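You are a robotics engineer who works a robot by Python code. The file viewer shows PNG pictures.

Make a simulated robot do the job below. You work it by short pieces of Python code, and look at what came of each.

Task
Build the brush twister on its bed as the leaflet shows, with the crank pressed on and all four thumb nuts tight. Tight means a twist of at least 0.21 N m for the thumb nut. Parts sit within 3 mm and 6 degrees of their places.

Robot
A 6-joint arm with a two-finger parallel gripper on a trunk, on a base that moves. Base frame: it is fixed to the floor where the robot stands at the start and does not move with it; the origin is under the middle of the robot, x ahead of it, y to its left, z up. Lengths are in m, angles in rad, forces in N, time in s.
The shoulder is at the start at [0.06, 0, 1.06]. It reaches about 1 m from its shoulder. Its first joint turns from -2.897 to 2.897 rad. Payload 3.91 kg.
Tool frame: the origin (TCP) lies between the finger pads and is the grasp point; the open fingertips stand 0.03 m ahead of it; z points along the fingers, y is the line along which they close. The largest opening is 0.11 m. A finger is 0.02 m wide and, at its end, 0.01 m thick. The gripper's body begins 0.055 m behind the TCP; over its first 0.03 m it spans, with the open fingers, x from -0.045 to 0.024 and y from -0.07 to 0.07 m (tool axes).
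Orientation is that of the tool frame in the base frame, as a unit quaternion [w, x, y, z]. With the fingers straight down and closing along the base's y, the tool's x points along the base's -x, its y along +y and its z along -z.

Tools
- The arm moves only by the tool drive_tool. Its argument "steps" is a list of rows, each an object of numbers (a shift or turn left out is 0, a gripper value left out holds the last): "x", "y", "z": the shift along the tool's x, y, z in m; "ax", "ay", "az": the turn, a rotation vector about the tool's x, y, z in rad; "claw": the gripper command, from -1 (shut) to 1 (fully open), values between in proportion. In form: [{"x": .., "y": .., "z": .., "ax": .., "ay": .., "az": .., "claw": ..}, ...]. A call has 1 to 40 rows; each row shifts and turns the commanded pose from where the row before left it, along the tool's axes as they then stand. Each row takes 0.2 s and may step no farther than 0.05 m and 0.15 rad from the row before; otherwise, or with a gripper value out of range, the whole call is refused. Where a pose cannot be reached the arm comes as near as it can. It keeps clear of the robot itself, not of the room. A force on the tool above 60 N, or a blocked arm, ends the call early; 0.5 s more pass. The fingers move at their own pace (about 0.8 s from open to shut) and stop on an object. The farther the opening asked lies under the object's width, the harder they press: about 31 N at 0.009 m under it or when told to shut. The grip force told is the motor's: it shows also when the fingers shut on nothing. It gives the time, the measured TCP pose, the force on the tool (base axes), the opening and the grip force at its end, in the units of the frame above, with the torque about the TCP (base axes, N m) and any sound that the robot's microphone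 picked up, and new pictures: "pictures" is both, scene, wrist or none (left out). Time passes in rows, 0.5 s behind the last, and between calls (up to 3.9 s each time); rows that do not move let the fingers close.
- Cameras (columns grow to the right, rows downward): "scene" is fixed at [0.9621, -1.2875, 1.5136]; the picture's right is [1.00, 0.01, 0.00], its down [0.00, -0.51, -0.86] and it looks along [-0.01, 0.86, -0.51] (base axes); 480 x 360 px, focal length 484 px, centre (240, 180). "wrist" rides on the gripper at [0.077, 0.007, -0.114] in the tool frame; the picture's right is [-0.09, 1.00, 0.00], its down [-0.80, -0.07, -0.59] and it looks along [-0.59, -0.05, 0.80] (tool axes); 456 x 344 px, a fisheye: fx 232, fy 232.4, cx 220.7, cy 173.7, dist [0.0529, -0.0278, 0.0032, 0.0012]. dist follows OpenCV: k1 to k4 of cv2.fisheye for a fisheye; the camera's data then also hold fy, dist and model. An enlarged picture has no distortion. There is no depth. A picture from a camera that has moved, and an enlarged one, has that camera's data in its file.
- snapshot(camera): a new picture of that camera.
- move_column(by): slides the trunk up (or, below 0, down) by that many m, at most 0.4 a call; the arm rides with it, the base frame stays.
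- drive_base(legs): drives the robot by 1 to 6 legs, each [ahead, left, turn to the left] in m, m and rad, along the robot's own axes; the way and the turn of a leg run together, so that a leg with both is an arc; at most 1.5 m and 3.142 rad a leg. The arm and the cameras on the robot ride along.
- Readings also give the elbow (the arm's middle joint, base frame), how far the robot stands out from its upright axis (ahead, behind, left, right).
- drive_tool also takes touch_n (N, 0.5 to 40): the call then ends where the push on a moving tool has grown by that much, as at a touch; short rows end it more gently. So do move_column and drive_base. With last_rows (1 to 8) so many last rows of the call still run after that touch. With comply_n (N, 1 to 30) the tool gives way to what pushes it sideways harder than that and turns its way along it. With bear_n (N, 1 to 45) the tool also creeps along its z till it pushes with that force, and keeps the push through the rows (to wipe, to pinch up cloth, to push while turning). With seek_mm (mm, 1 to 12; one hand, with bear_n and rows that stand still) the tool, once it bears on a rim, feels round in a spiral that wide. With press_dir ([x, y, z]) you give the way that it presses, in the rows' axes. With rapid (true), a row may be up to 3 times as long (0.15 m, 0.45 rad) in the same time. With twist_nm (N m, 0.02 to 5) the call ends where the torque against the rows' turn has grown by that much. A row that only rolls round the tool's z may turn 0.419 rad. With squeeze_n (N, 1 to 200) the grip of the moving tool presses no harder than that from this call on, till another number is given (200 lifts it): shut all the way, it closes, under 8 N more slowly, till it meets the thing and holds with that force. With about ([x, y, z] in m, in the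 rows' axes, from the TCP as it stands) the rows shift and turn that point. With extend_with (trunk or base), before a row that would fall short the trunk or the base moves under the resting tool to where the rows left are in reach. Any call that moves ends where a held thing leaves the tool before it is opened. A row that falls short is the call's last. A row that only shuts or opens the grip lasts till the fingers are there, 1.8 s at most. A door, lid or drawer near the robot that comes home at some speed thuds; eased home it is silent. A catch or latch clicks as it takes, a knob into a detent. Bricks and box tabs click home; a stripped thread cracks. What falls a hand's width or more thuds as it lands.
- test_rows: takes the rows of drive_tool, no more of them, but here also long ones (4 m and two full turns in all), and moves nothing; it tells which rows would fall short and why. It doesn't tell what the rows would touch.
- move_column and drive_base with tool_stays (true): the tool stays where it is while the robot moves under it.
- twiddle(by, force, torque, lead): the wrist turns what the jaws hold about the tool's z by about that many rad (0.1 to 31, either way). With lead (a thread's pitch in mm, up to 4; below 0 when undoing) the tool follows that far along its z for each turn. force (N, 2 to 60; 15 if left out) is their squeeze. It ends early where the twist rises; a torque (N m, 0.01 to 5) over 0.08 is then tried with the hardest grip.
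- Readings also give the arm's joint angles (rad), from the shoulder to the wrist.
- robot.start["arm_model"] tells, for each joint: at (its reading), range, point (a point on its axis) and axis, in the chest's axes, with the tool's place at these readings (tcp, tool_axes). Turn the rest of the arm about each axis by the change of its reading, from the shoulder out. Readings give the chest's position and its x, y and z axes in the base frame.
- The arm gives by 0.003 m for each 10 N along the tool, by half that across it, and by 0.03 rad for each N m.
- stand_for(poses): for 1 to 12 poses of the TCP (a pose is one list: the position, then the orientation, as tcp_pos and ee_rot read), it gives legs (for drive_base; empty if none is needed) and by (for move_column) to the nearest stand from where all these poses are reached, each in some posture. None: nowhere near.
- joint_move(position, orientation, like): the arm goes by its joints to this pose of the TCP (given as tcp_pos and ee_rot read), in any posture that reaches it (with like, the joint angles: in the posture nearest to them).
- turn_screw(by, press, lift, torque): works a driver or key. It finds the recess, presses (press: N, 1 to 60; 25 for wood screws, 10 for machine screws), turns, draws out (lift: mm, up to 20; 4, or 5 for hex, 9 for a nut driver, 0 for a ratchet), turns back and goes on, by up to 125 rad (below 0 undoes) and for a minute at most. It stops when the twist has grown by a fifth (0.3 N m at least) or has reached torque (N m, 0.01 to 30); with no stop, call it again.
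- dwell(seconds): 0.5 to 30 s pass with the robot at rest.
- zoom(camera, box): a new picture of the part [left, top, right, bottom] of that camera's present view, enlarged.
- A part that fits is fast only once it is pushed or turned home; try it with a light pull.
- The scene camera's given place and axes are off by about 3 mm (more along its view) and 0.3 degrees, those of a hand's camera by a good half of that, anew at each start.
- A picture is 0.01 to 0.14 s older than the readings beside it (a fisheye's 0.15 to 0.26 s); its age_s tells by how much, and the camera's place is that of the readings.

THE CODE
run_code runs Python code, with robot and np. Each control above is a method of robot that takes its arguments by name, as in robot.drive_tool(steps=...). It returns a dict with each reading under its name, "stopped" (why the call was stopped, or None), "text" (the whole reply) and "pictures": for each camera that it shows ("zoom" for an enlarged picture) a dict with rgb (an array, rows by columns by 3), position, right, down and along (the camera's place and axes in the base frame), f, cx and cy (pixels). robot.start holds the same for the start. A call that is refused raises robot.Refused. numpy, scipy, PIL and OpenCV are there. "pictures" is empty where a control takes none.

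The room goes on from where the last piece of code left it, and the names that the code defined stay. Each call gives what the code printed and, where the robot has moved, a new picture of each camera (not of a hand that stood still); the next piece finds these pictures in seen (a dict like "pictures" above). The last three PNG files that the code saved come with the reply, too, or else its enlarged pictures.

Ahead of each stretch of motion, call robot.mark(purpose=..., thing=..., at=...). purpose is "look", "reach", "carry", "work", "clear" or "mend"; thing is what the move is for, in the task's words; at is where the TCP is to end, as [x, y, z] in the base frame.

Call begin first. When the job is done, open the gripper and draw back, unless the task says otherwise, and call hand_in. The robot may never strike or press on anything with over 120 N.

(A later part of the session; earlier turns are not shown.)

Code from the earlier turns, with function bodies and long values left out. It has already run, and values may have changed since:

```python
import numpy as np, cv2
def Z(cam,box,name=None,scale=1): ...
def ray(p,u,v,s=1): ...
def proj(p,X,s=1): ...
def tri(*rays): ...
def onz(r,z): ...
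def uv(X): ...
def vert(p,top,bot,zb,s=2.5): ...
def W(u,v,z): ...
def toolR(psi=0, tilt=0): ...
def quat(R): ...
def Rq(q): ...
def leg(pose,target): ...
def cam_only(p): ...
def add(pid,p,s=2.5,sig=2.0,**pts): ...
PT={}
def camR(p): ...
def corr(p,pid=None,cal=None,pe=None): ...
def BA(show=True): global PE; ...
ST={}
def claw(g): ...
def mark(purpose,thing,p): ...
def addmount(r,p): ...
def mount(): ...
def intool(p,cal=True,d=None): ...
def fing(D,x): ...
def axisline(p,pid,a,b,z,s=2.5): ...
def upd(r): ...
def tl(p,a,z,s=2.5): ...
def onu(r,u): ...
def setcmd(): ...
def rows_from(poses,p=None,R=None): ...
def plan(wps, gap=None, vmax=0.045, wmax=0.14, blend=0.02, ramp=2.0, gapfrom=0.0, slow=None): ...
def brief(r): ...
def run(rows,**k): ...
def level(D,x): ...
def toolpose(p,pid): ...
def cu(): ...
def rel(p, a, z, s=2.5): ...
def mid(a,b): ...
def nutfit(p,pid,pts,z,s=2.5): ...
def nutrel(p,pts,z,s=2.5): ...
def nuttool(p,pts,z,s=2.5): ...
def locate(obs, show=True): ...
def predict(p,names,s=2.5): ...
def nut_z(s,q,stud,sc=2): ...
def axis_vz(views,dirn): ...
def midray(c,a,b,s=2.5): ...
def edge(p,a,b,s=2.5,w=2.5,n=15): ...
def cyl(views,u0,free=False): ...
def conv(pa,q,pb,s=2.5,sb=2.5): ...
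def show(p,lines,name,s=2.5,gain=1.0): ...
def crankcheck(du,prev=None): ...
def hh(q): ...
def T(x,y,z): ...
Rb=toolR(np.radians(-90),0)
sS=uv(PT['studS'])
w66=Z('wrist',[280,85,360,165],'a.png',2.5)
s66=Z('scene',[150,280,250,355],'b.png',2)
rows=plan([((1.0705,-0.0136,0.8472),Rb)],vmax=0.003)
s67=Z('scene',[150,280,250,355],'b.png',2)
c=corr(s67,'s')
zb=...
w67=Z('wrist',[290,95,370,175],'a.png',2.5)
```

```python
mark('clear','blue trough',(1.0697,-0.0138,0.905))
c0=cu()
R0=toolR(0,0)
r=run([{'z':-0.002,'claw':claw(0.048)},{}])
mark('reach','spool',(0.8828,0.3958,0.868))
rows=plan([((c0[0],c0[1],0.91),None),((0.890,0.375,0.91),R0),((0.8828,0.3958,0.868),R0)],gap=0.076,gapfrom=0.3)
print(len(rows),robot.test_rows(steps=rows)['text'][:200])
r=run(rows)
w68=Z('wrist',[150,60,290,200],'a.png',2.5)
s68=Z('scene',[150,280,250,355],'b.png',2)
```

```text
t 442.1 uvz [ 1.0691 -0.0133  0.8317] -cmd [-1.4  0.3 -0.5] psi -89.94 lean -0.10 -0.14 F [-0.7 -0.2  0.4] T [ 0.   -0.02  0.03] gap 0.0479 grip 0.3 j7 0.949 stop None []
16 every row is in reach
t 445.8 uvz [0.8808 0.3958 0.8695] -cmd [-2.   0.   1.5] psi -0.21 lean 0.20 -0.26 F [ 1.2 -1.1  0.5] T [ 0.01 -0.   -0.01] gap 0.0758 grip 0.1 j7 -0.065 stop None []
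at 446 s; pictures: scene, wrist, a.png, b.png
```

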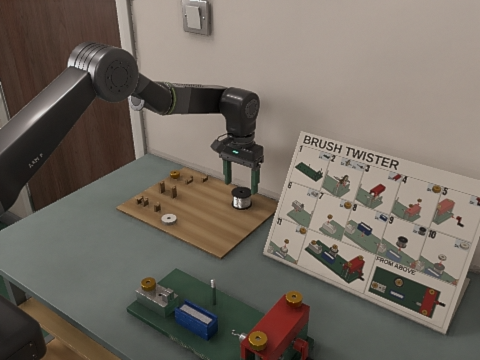

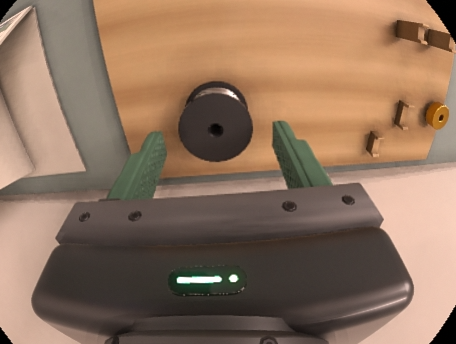

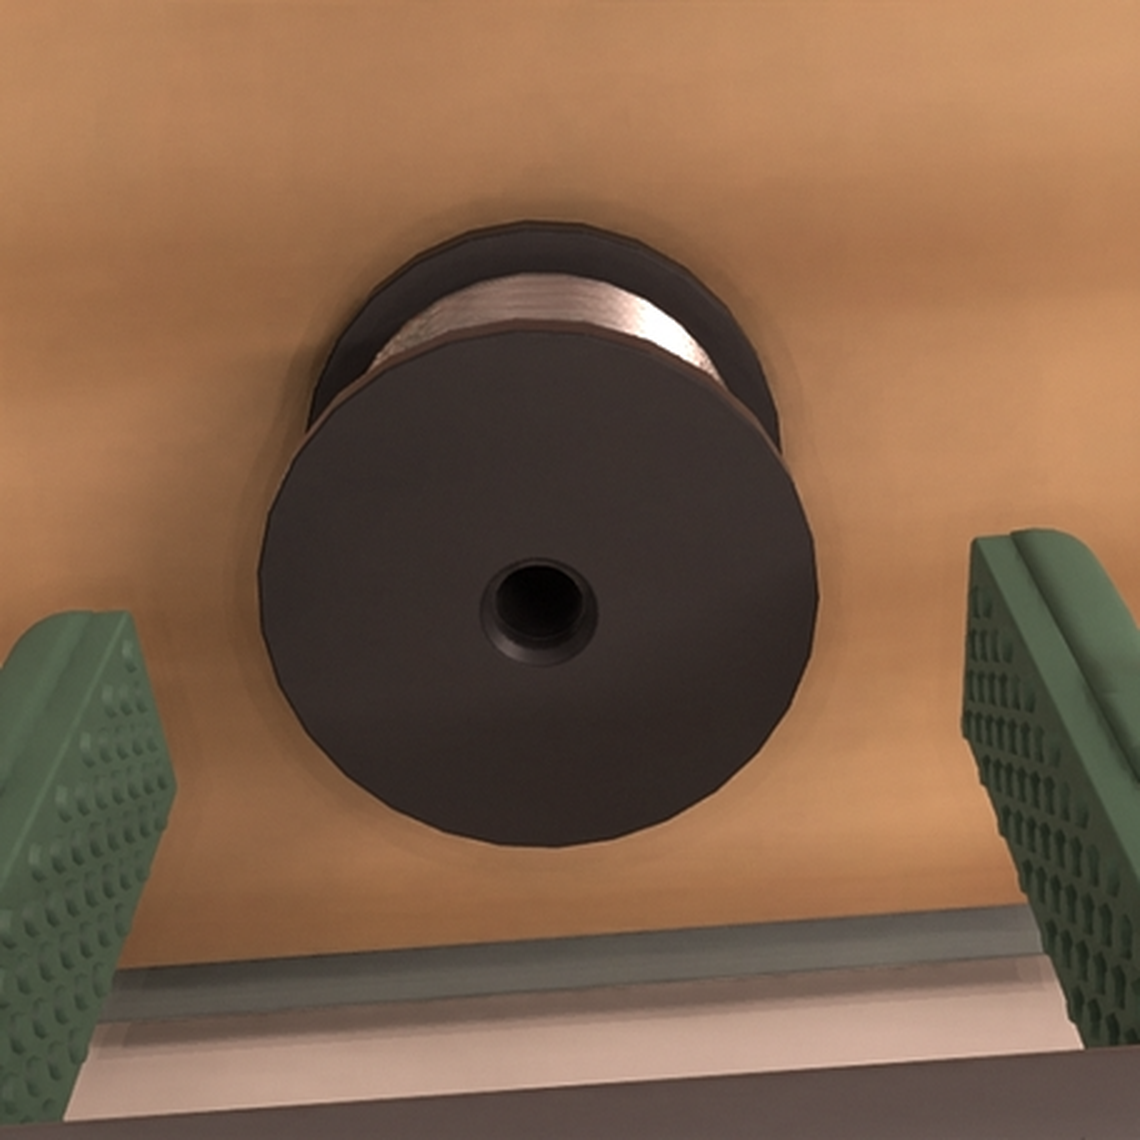

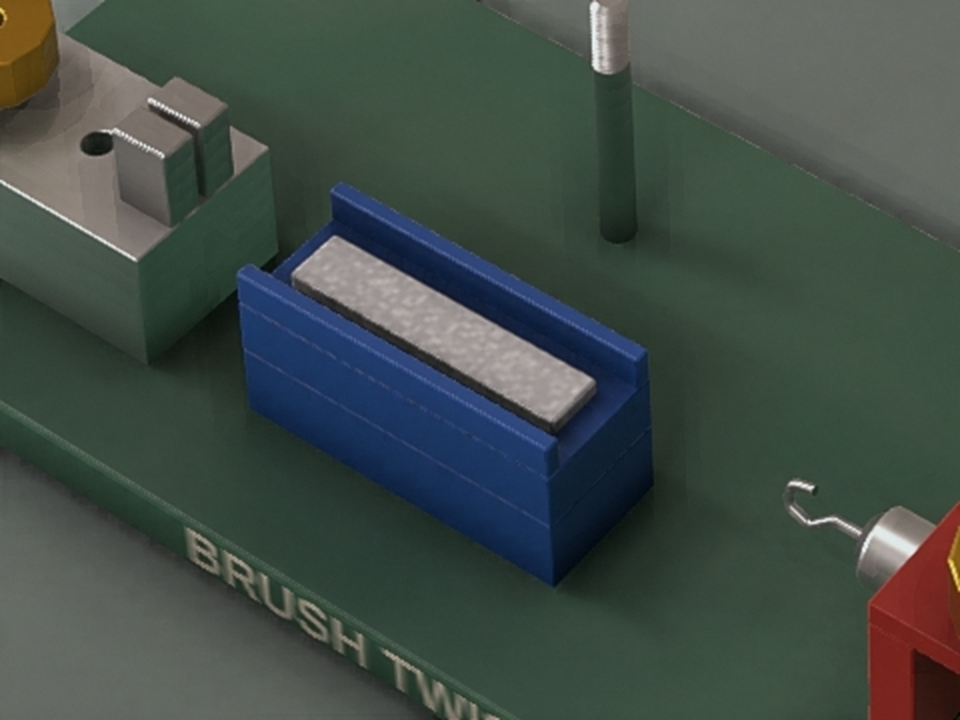

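```python
def circ(P):
    P=np.array(P)[:,:2];A=np.c_[2*P,np.ones(len(P))];s=np.linalg.lstsq(A,(P**2).sum(1),rcond=None)[0]
    R=np.sqrt(s[2]+s[0]**2+s[1]**2);return s[:2].round(4),round(R,4),(np.hypot(*(P-s[:2]).T)-R).std().round(5)
rim=[(259,572),(265,640),(300,676),(345,722),(390,808),(500,845),(558,847),(668,820),(720,787),(795,697),(818,597),(812,540),(540,331),(420,352),(310,445),(660,352),(770,450)]
rim=[(259,572),(264,635),(282,690),(390,808),(500,845),(558,847),(668,820),(720,787),(795,697),(818,597),(812,540),(540,331),(420,357),(310,445),(660,355),(770,452)]
print(circ([rel(w68,q,0.826) for q in rim]), rel(w68,(539,612),0.826))
print(circ([rel(w68,q,0.7867) for q in [(527,221),(604,227),(680,263),(745,328),(440,241),(368,298),(325,368)]]))
add('s68',s68,2,trFL=(239,274),trBL=(341,183),trFR=(549,447),trBR=(648,351))
c=corr(s68,'s')
for q in [(239,274),(341,183),(549,447),(648,351)]: print(uv(onz(ray(c,*q,2),0.8297)).round(4))
```

```text
(array([0.002 , 0.0007]), np.float64(0.0279), np.float64(0.00015)) [ 0.002   0.0004 -0.0435]
(array([0.0018, 0.0003]), np.float64(0.0278), np.float64(0.0001))
[ 1.0287 -0.0282  0.8297]
[1.0285 0.0028 0.8297]
[ 1.1075 -0.0272  0.8297]
[1.1078 0.0032 0.8297]
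at 446 s; pictures: none, as the robot has not moved
```

```python
mark('reach','spool',(0.8833,0.3962,0.8186))
rows=plan([((0.8836,0.3962,0.8186),R0)],vmax=0.02,gap=0.068)
r=run(rows+[{},{'claw':-1}])
w69=Z('wrist',[150,60,290,200],'a.png',2.5)
s69=Z('scene',[211,170,271,215],'b.png',2)
```

```text
t 448.1 uvz [0.8827 0.3963 0.8189] -cmd [-0.9  0.1  0.3] psi -0.15 lean -0.04 -0.25 F [-0.6 -1.2  1. ] T [ 0.05 -0.02  0.02] gap 0.0554 grip 30.7 j7 -0.07 stop None ['mean force: [-0.01, -0.45, -0.29]']
at 448 s; pictures: scene, wrist, a.png, b.png
```

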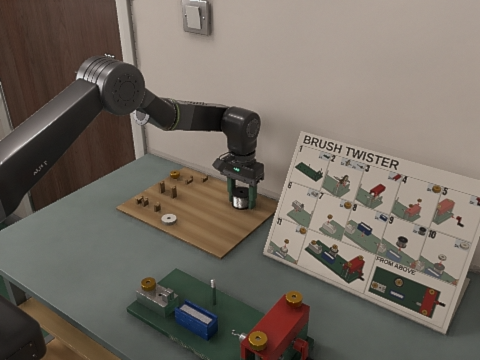

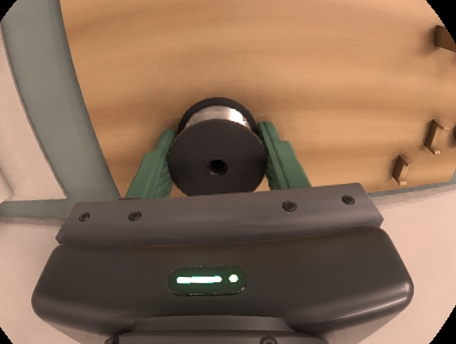

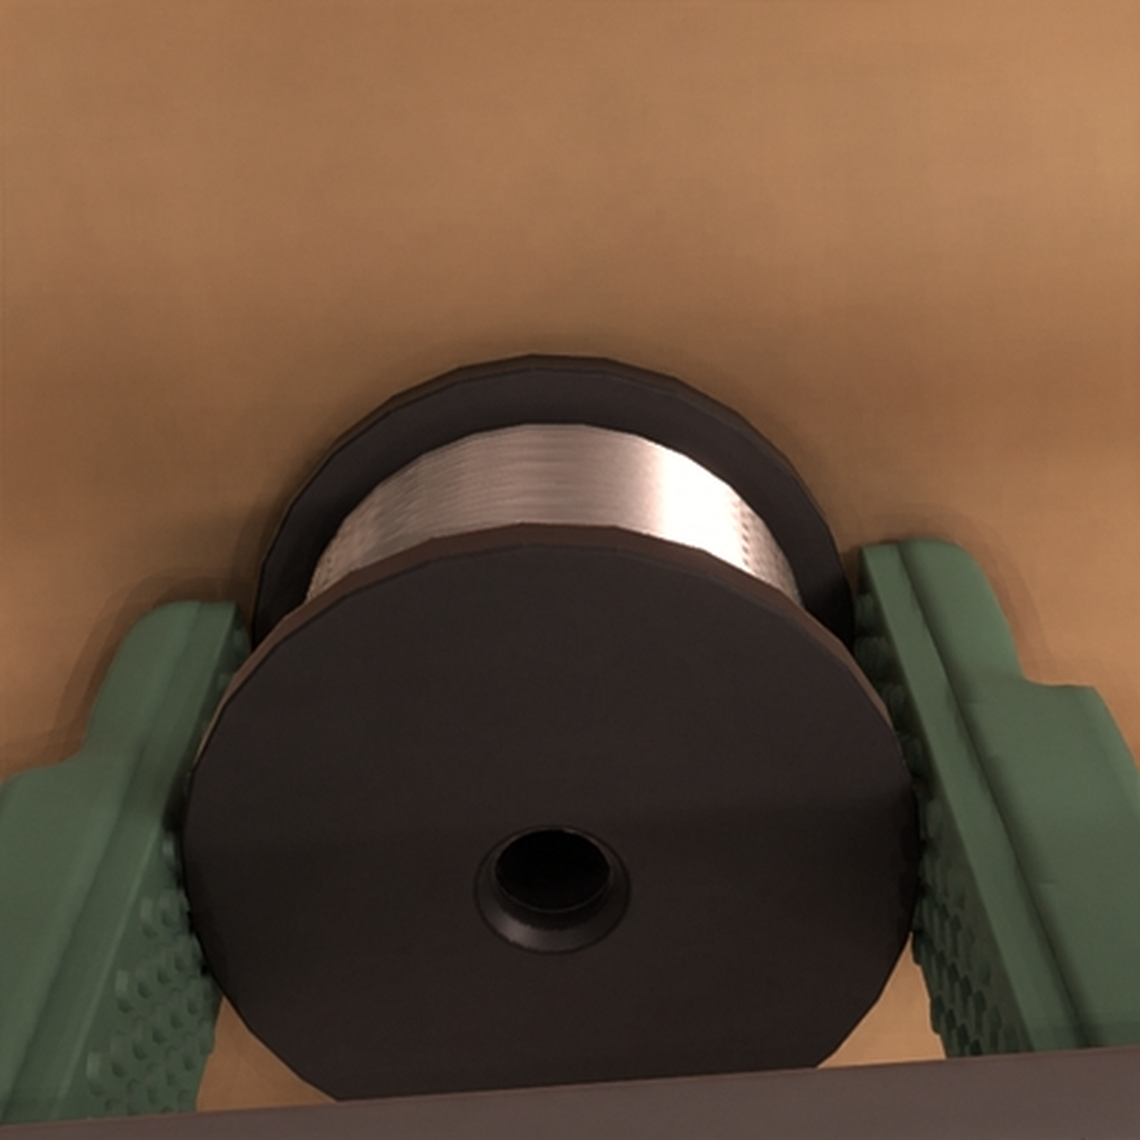

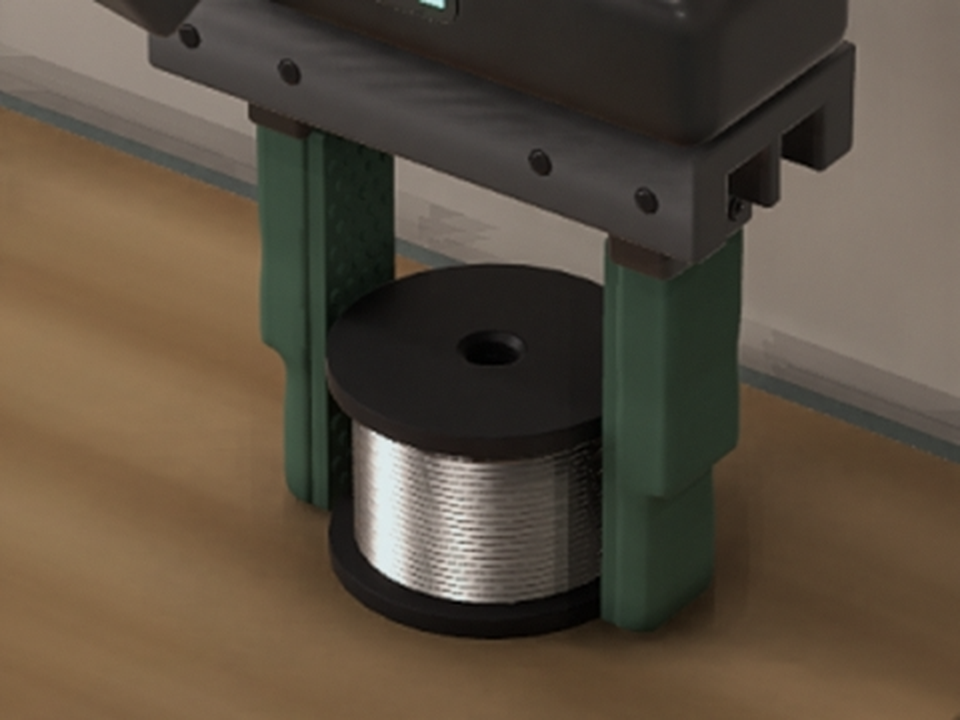

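```python
zt=ST['p'][2]-0.826
print(tl(w69,(552,889),zt), circ([tl(w69,q,ST['p'][2]-0.7867) for q in [(531,355),(606,359),(678,378),(744,416),(458,367),(390,397),(330,442),(285,505),(800,475),(838,545)]]))
mark('carry','spool',(1.0592,0.0534,0.900))
c0=cu()
rows=plan([((c0[0]+0.003,c0[1]-0.006,0.88),None),((1.0590,0.0534,0.925),R0),((1.0590,0.0534,0.899),R0,0.015)])
print(len(rows),robot.test_rows(steps=rows)['text'][:200])
r=run(rows)
w70=Z('wrist',[150,60,290,200],'a.png',2.5)
s70=Z('scene',[173,245,253,305],'b.png',2)
```

```text
[ 0.0007 -0.0001 -0.0071] (array([ 0.0005, -0.0003]), np.float64(0.028), np.float64(6e-05))
14 every row is in reach
t 451.4 uvz [1.0578 0.053  0.9004] -cmd [-1.2 -0.4  1.4] psi -0.13 lean -0.06 -0.28 F [ 0.6 -0.9 -3.2] T [-0.04 -0.01  0.01] gap 0.0554 grip 31.2 j7 -0.513 stop None []
at 451 s; pictures: scene, wrist, a.png, b.png
```

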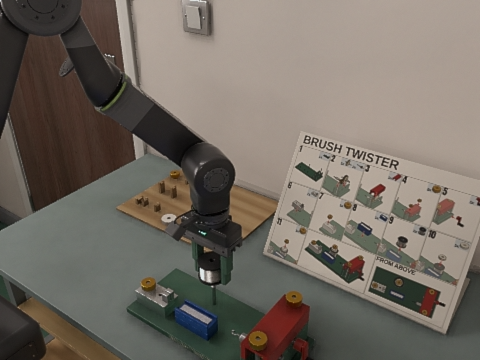

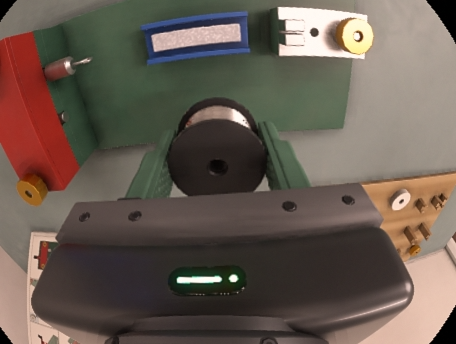

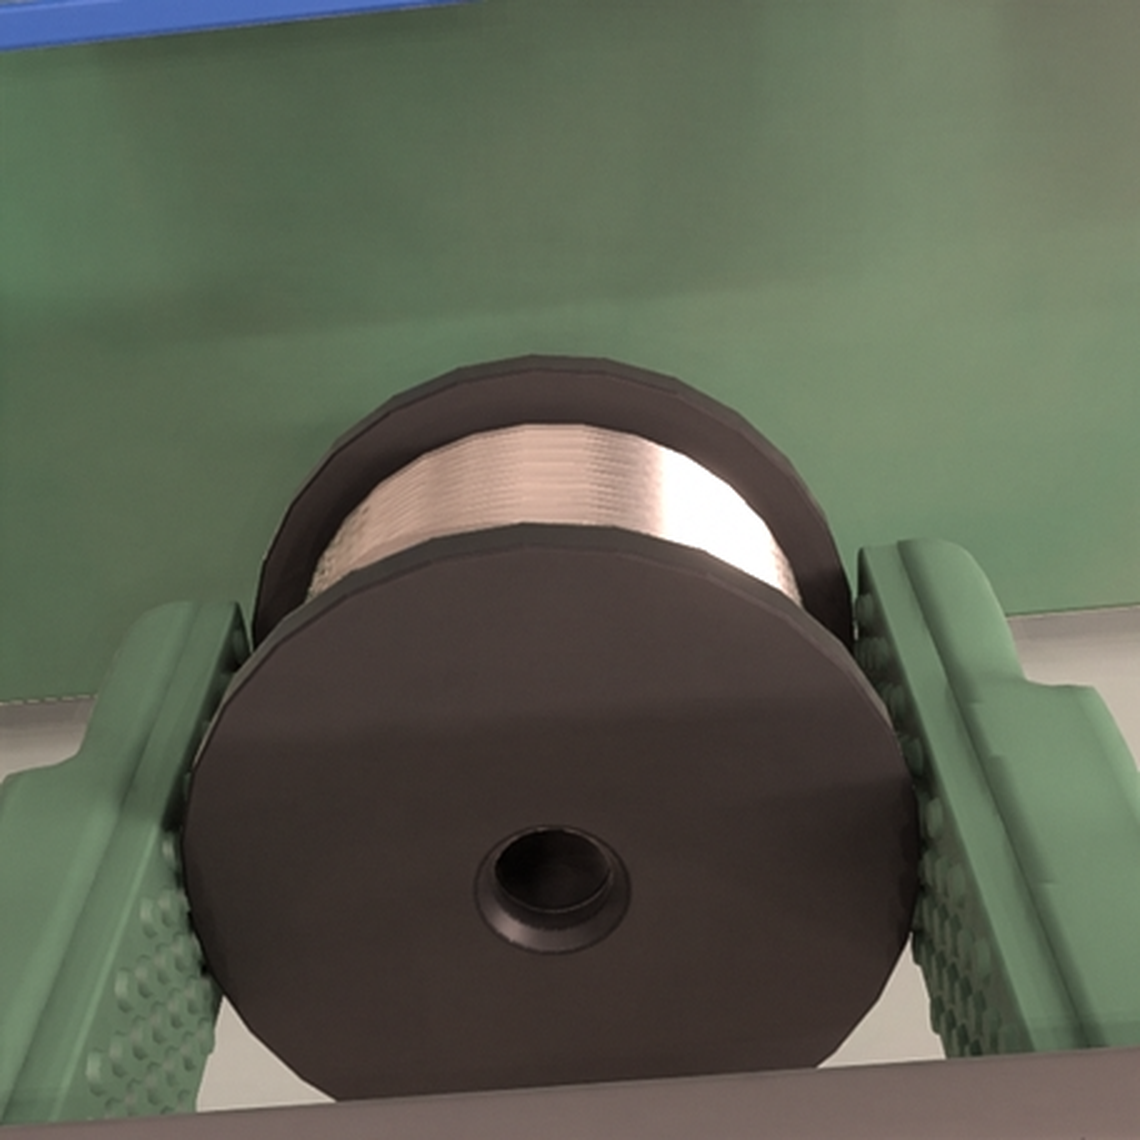

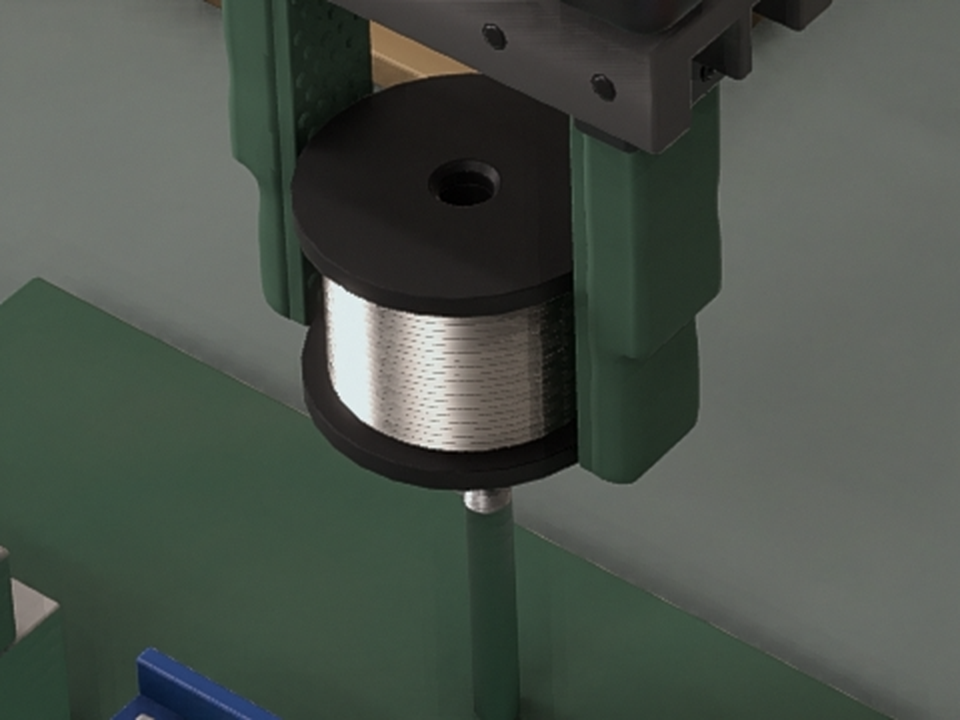

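```python
w71=Z('wrist',[270,0,390,140],'a.png',2.5)
w72=Z('wrist',[10,140,110,220],'b.png',2.5)
w73=Z('wrist',[135,0,260,75],'c.png',2.5)
print(predict(w71,['studA','bedBL']),predict(w72,['studR','cBR']))
c=corr(s70,'s');print(uv(onz(ray(c,464,183,2),ST['p'][2]+0.0071)))
```

```text
{'studA': [655.0, 454.0], 'bedBL': [471.0, 1066.0]} {'studR': [322.0, 671.0], 'cBR': [297.0, 672.0]}
[1.0573 0.0529 0.9075]
at 451 s; pictures: a.png, b.png, c.png
```

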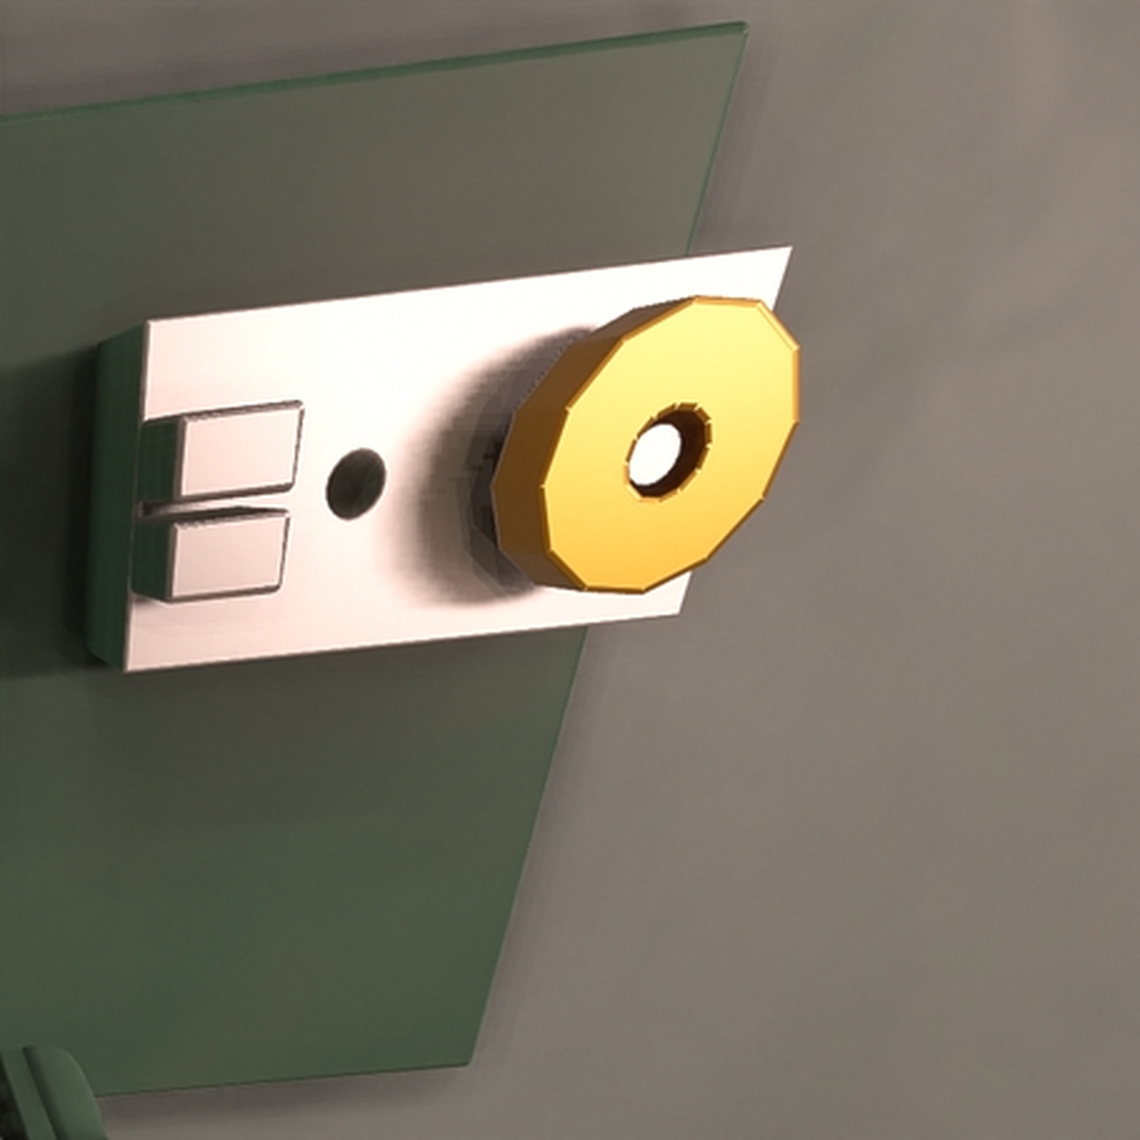

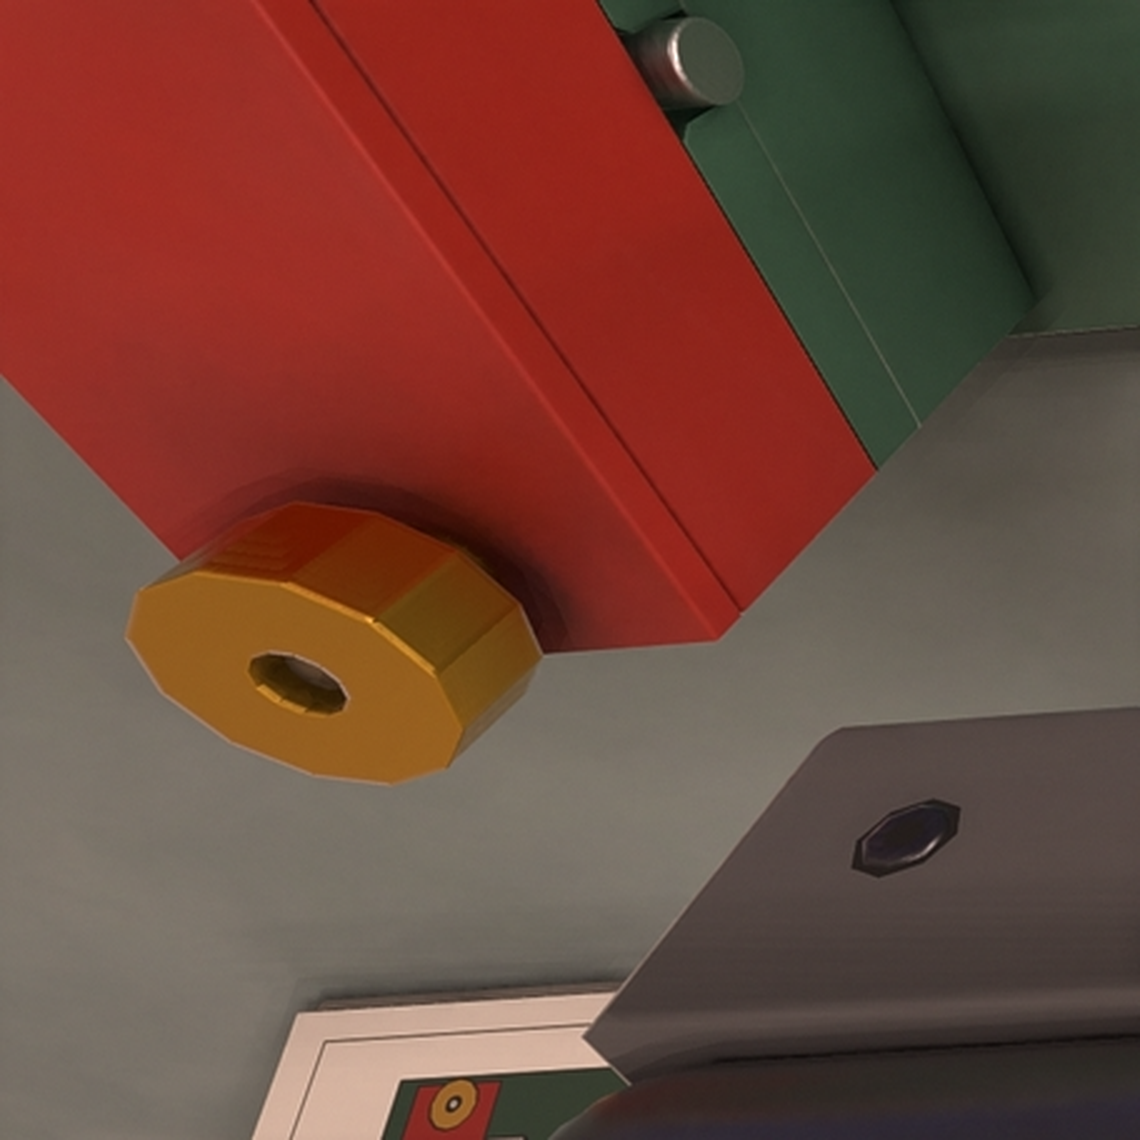

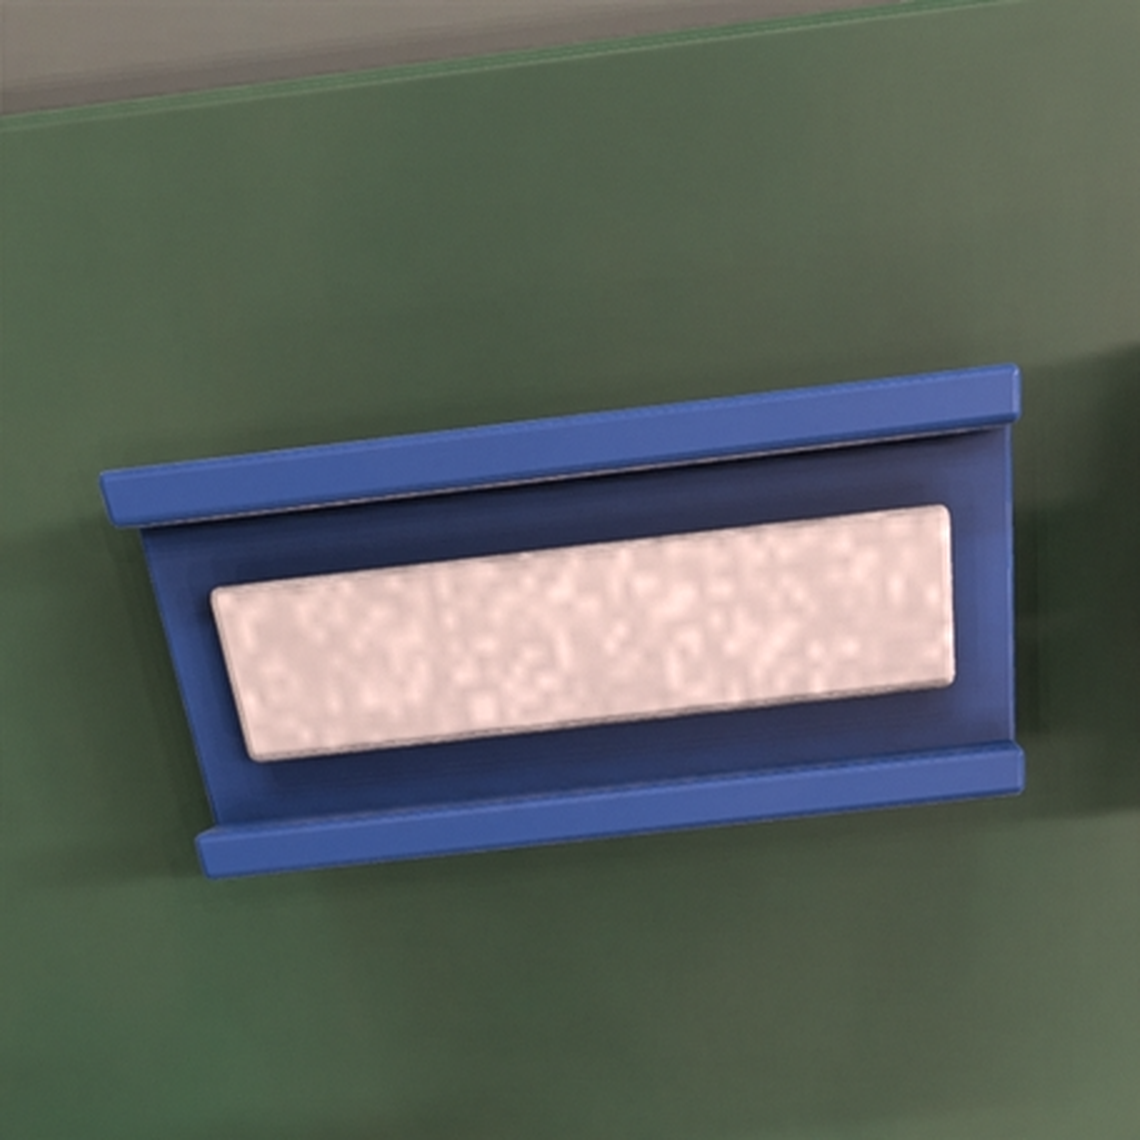

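```python
sR=uv(PT['studR']);PT['nutR']=W(sR[0],sR[1],0.8934)
tp,tR=locate([(w71,2.5,{'studA':(654,454),'bedBL':(470,1064),'bedFL':(746,27)}),(w72,2.5,{'nutR':(299,683)})])
print(uv(tp+tR@np.array([0.0005,-0.0002,0.0322])),uv(tp+tR@np.array([0.0007,-0.0001,-0.0071])),sS)
d=uv(tp)-uv(ST['p'])
for n,q in dict(trFR=(99,472),trFL=(1019,364),trBL=(1024,793),trBR=(207,879)).items():
    X=rel(w73,q,0.8297)+uv(tp)*[1,1,0]+[0,0,ST['p'][2]];print(n,X.round(4))
```

```text
located [1.0578 0.0531 0.9009] corr mm [0.   0.17 0.5 ] res [-0.6 -0.5 -0.2  0.3  0.2 -0.5  0.4  0.9]
[1.058  0.0525 0.8687] [1.0579 0.0525 0.908 ] [1.0592 0.0534 0.8583]
trFR [ 1.1088 -0.0293  0.8297]
trFL [ 1.029  -0.0293  0.8297]
trBL [1.0289 0.0026 0.8297]
trBR [1.1088 0.0027 0.8297]
at 451 s; pictures: none, as the robot has not moved
```

```python
for n,X in dict(trFR=(1.1088,-0.0293),trFL=(1.029,-0.0293),trBL=(1.0289,0.0026),trBR=(1.1088,0.0027)).items(): PT[n]=W(*X,0.8297)
mark('carry','spool',(1.0592,0.0539,0.825))
r=run(plan([((1.0602,0.0543,0.8915),R0)],vmax=0.005))
w74=Z('wrist',[270,0,390,140],'a.png',2.5)
print(predict(w74,['studA','bedBL','bedFL']))
s74=Z('scene',[173,245,253,305],'b.png',2)
```

```text
t 452.6 uvz [1.0596 0.0541 0.8933] -cmd [-0.6 -0.2  1.8] psi -0.18 lean -0.12 -0.27 F [-0.6  0.  -1.9] T [-0.01  0.    0.01] gap 0.0554 grip 31.0 j7 -0.517 stop None []
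{'studA': [709.0, 438.0], 'bedBL': [497.0, 1073.0], 'bedFL': [802.0, -9.0]}
at 453 s; pictures: scene, wrist, a.png, b.png
```

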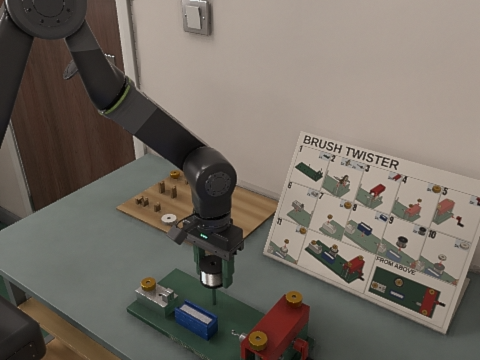

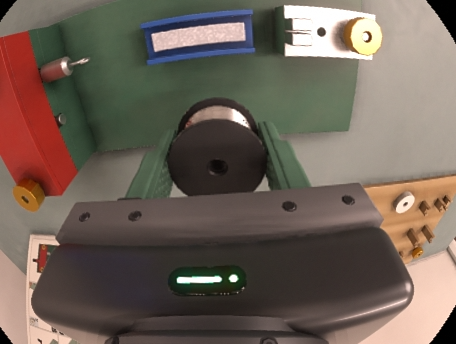

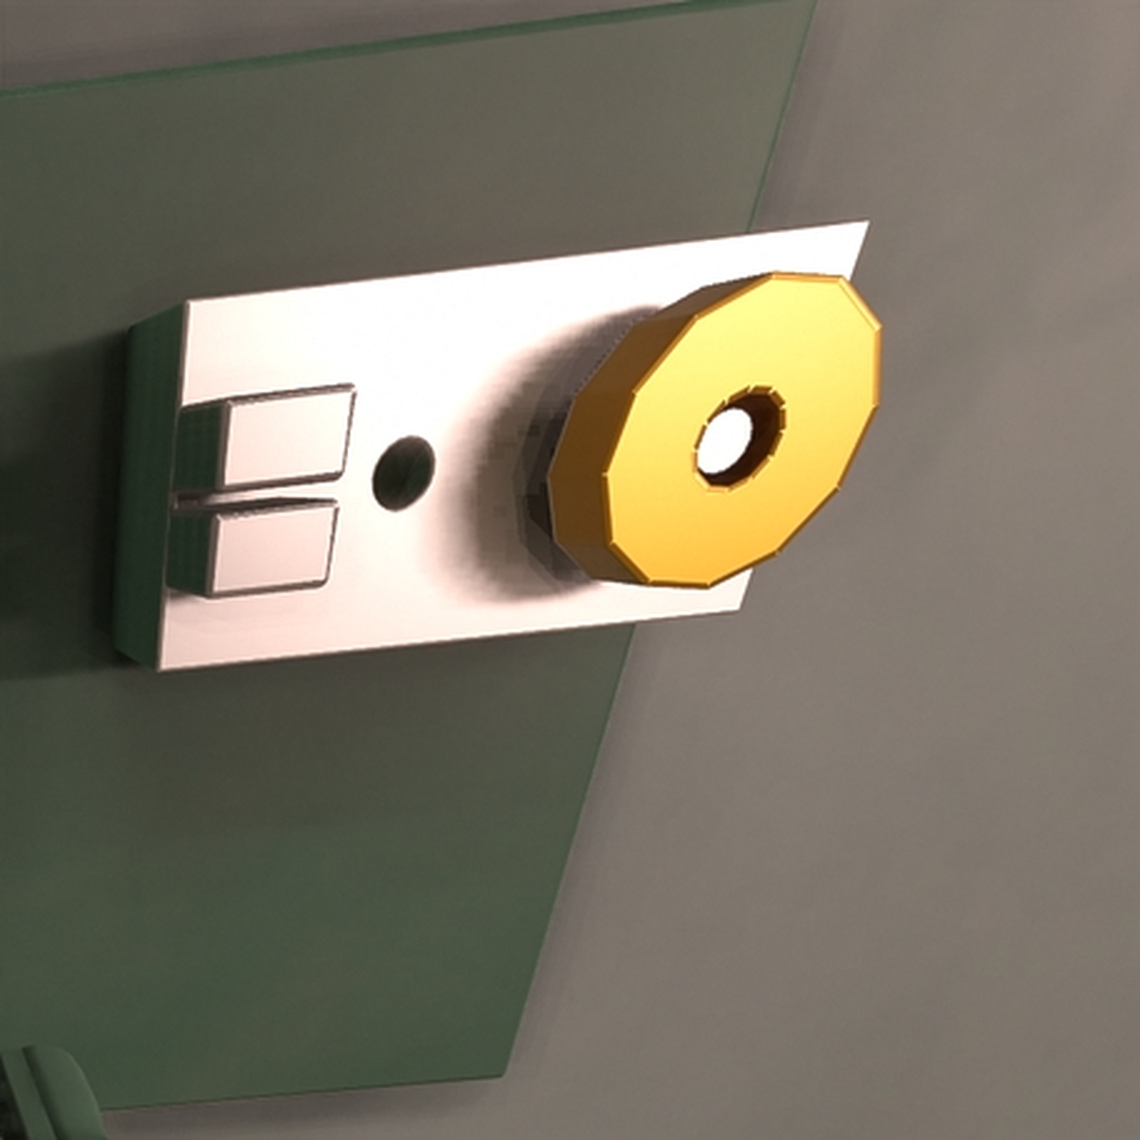

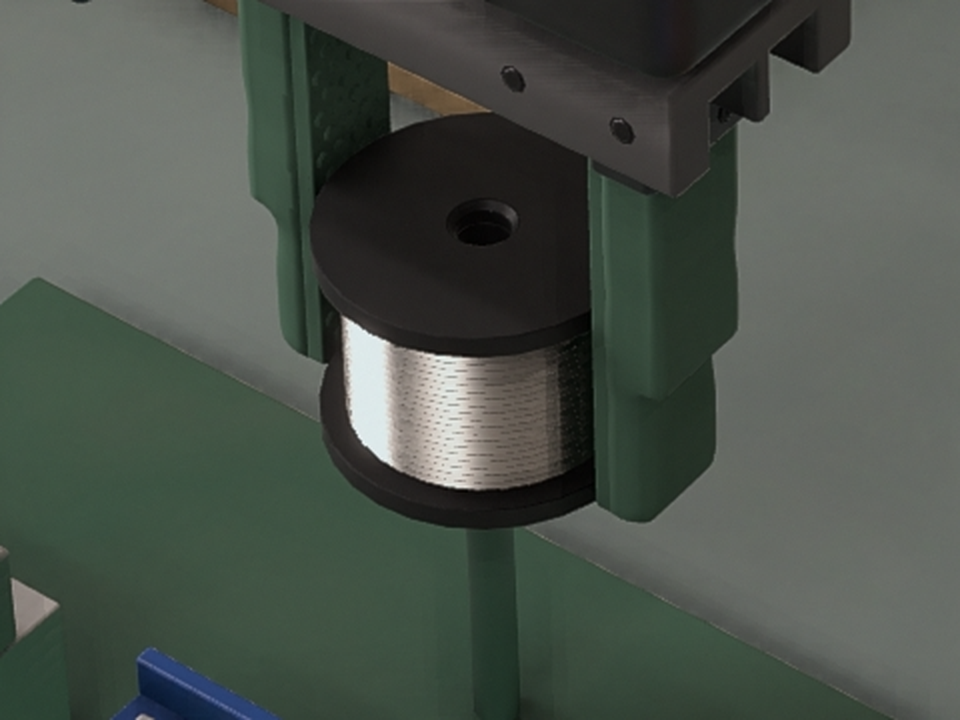

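```python
tp,tR=locate([(w74,2.5,{'studA':(724,441),'bedBL':(504,1074)})])
print(uv(tp+tR@np.array([0.0005,-0.0002,0.0322])),sS)
c=corr(s74,'s');print(uv(onz(ray(c,482,222,2),tp[2]+0.0071)))
```

```text
located [1.0608 0.0538 0.8927] corr mm [ 1.21 -0.29 -0.54] res [-1.  -0.7  0.2  0.7]
[1.061  0.0532 0.8605] [1.0592 0.0534 0.8583]
[1.0597 0.0541 0.8998]
at 453 s; pictures: none, as the robot has not moved
```

```python
rows=plan([((1.0592,0.0541,0.889),R0)],vmax=0.003)
r=run(rows+[{'z':0.005}]*13+[{'z':0.002}],touch_n=8)
s75=Z('scene',[173,255,253,315],'b.png',2)
```

```text
t 456.7 uvz [1.0592 0.0541 0.8262] -cmd [-0.  -0.   4.2] psi -0.15 lean -0.16 -0.35 F [-0.6 -0.5 -0.8] T [-0.04 -0.01  0.  ] gap 0.0554 grip 30.7 j7 -0.515 stop stopped in row 17: the force on the tool changed by as much as was asked; the commanded pose now lies on the row's line, as far along as the tool got ["stopped in row 17: the force on the tool changed by as much as was asked; the commanded pose now lies on the row's line, as far along as the tool got"]
  (cmd reset to measured)
at 457 s; pictures: scene, wrist, b.png
```

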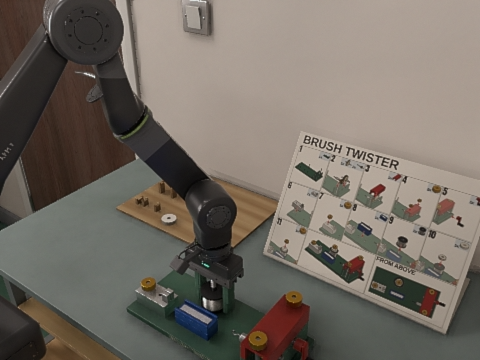

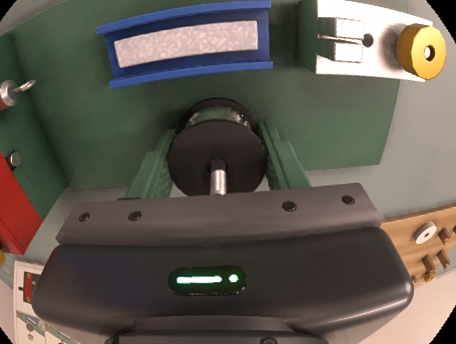

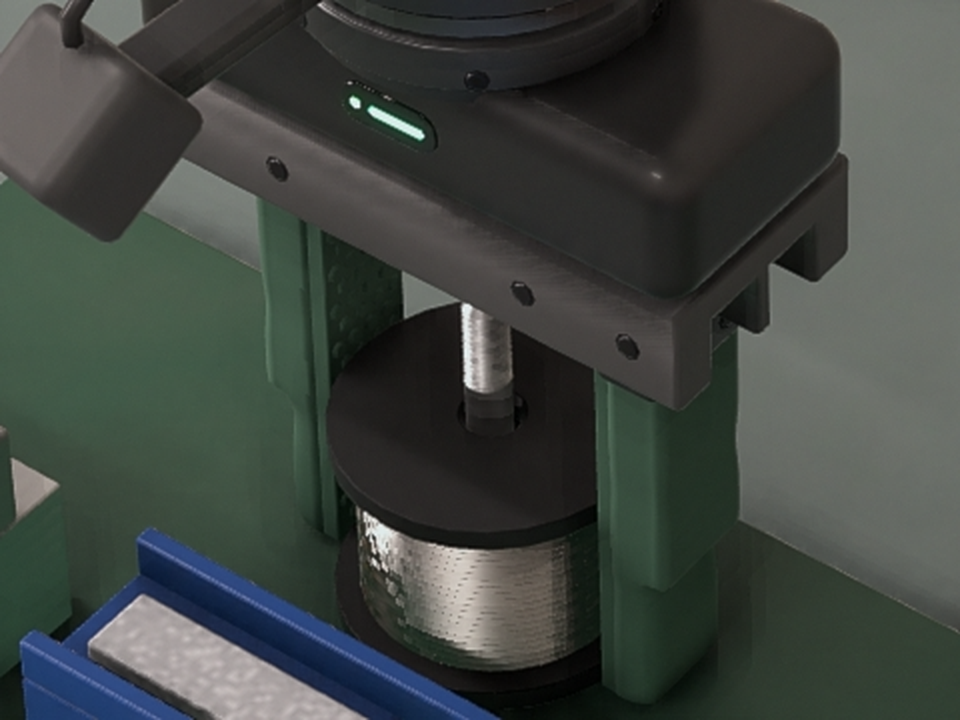

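```python
s76=Z('scene',[125,165,215,232],'b.png',2)
c=corr(s76,'s')
print(proj(c,W(0.776,0.2222,0.7956),2),proj(c,W(0.6376,0.3984,0.804),2))
```

```text
[466.7866 568.6853] [532.5319  81.4371]
at 457 s; pictures: b.png
```

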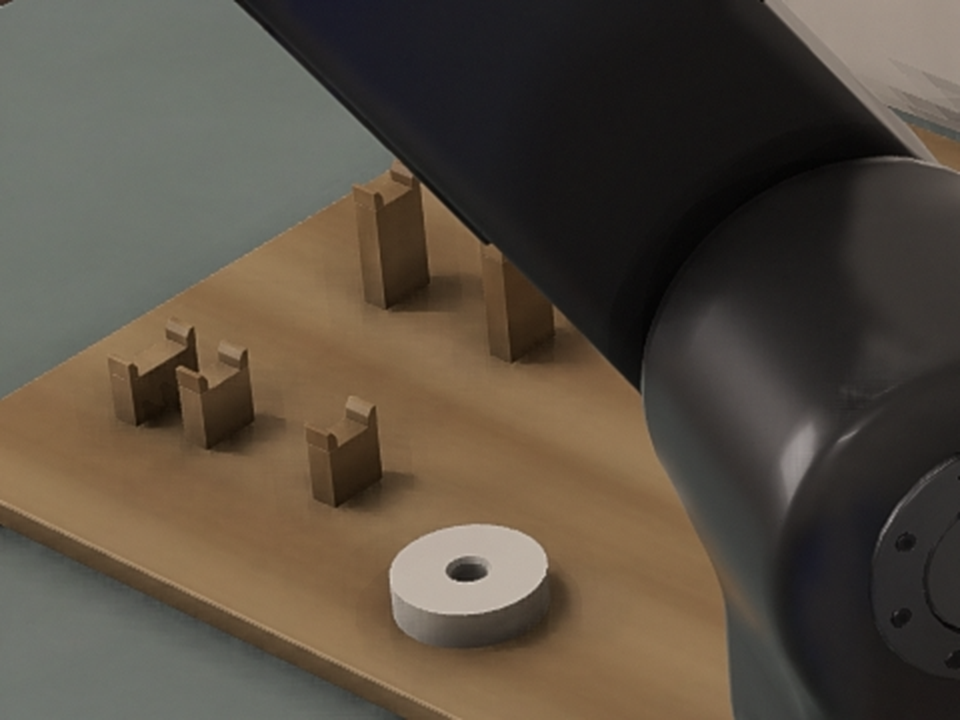

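```python
cr=np.array([uv(onz(ray(c,*q,2),0.7867)) for q in [(335,505),(381,478)]]);print(cr.round(4))
gapd=0.776-cr[:,0].max();print(gapd)
assert gapd>0.046
mark('clear','spool',(1.0592,0.0541,0.905))
r=run([{'claw':claw(0.070)},{}])
c0=cu()
mark('reach','washer',(0.7765,0.2222,0.846))
rows=plan([((c0[0],c0[1],0.91),None),((0.79,0.214,0.895),R0),((0.7770,0.2222,0.846),R0)],gap=0.052,gapfrom=0.35)
print(len(rows),robot.test_rows(steps=rows)['text'][:200],[round(x.get('claw',9),2) for x in rows])
r=run(rows)
w77=Z('wrist',[160,70,280,190],'a.png',2.5)
s77=Z('scene',[173,265,253,325],'b.png',2)
```

```text
[[0.7209 0.2325 0.7867]
 [0.7219 0.2479 0.7867]]
0.054118059677688235
t 457.7 uvz [1.0593 0.0533 0.8262] -cmd [ 0.1 -0.7 -0. ] psi -0.15 lean 0.05 -0.14 F [0.3 0.2 0.7] T [ 0.01 -0.   -0.02] gap 0.0702 grip 0.1 j7 -0.513 stop None ['mean force: [0.09, 0.11, -0.54]']
12 every row is in reach [9, 9, 9, 9, -0.05, -0.05, -0.05, -0.05, -0.05, -0.05, -0.05, -0.05]
t 461.3 uvz [0.7778 0.2214 0.8442] -cmd [ 0.8 -0.8 -1.8] psi 0.20 lean 0.12 0.15 F [-0.6 -0.2 -0.6] T [ 0.   -0.04 -0.03] gap 0.0524 grip 0.1 j7 0.094 stop None []
at 461 s; pictures: scene, wrist, a.png, b.png
```

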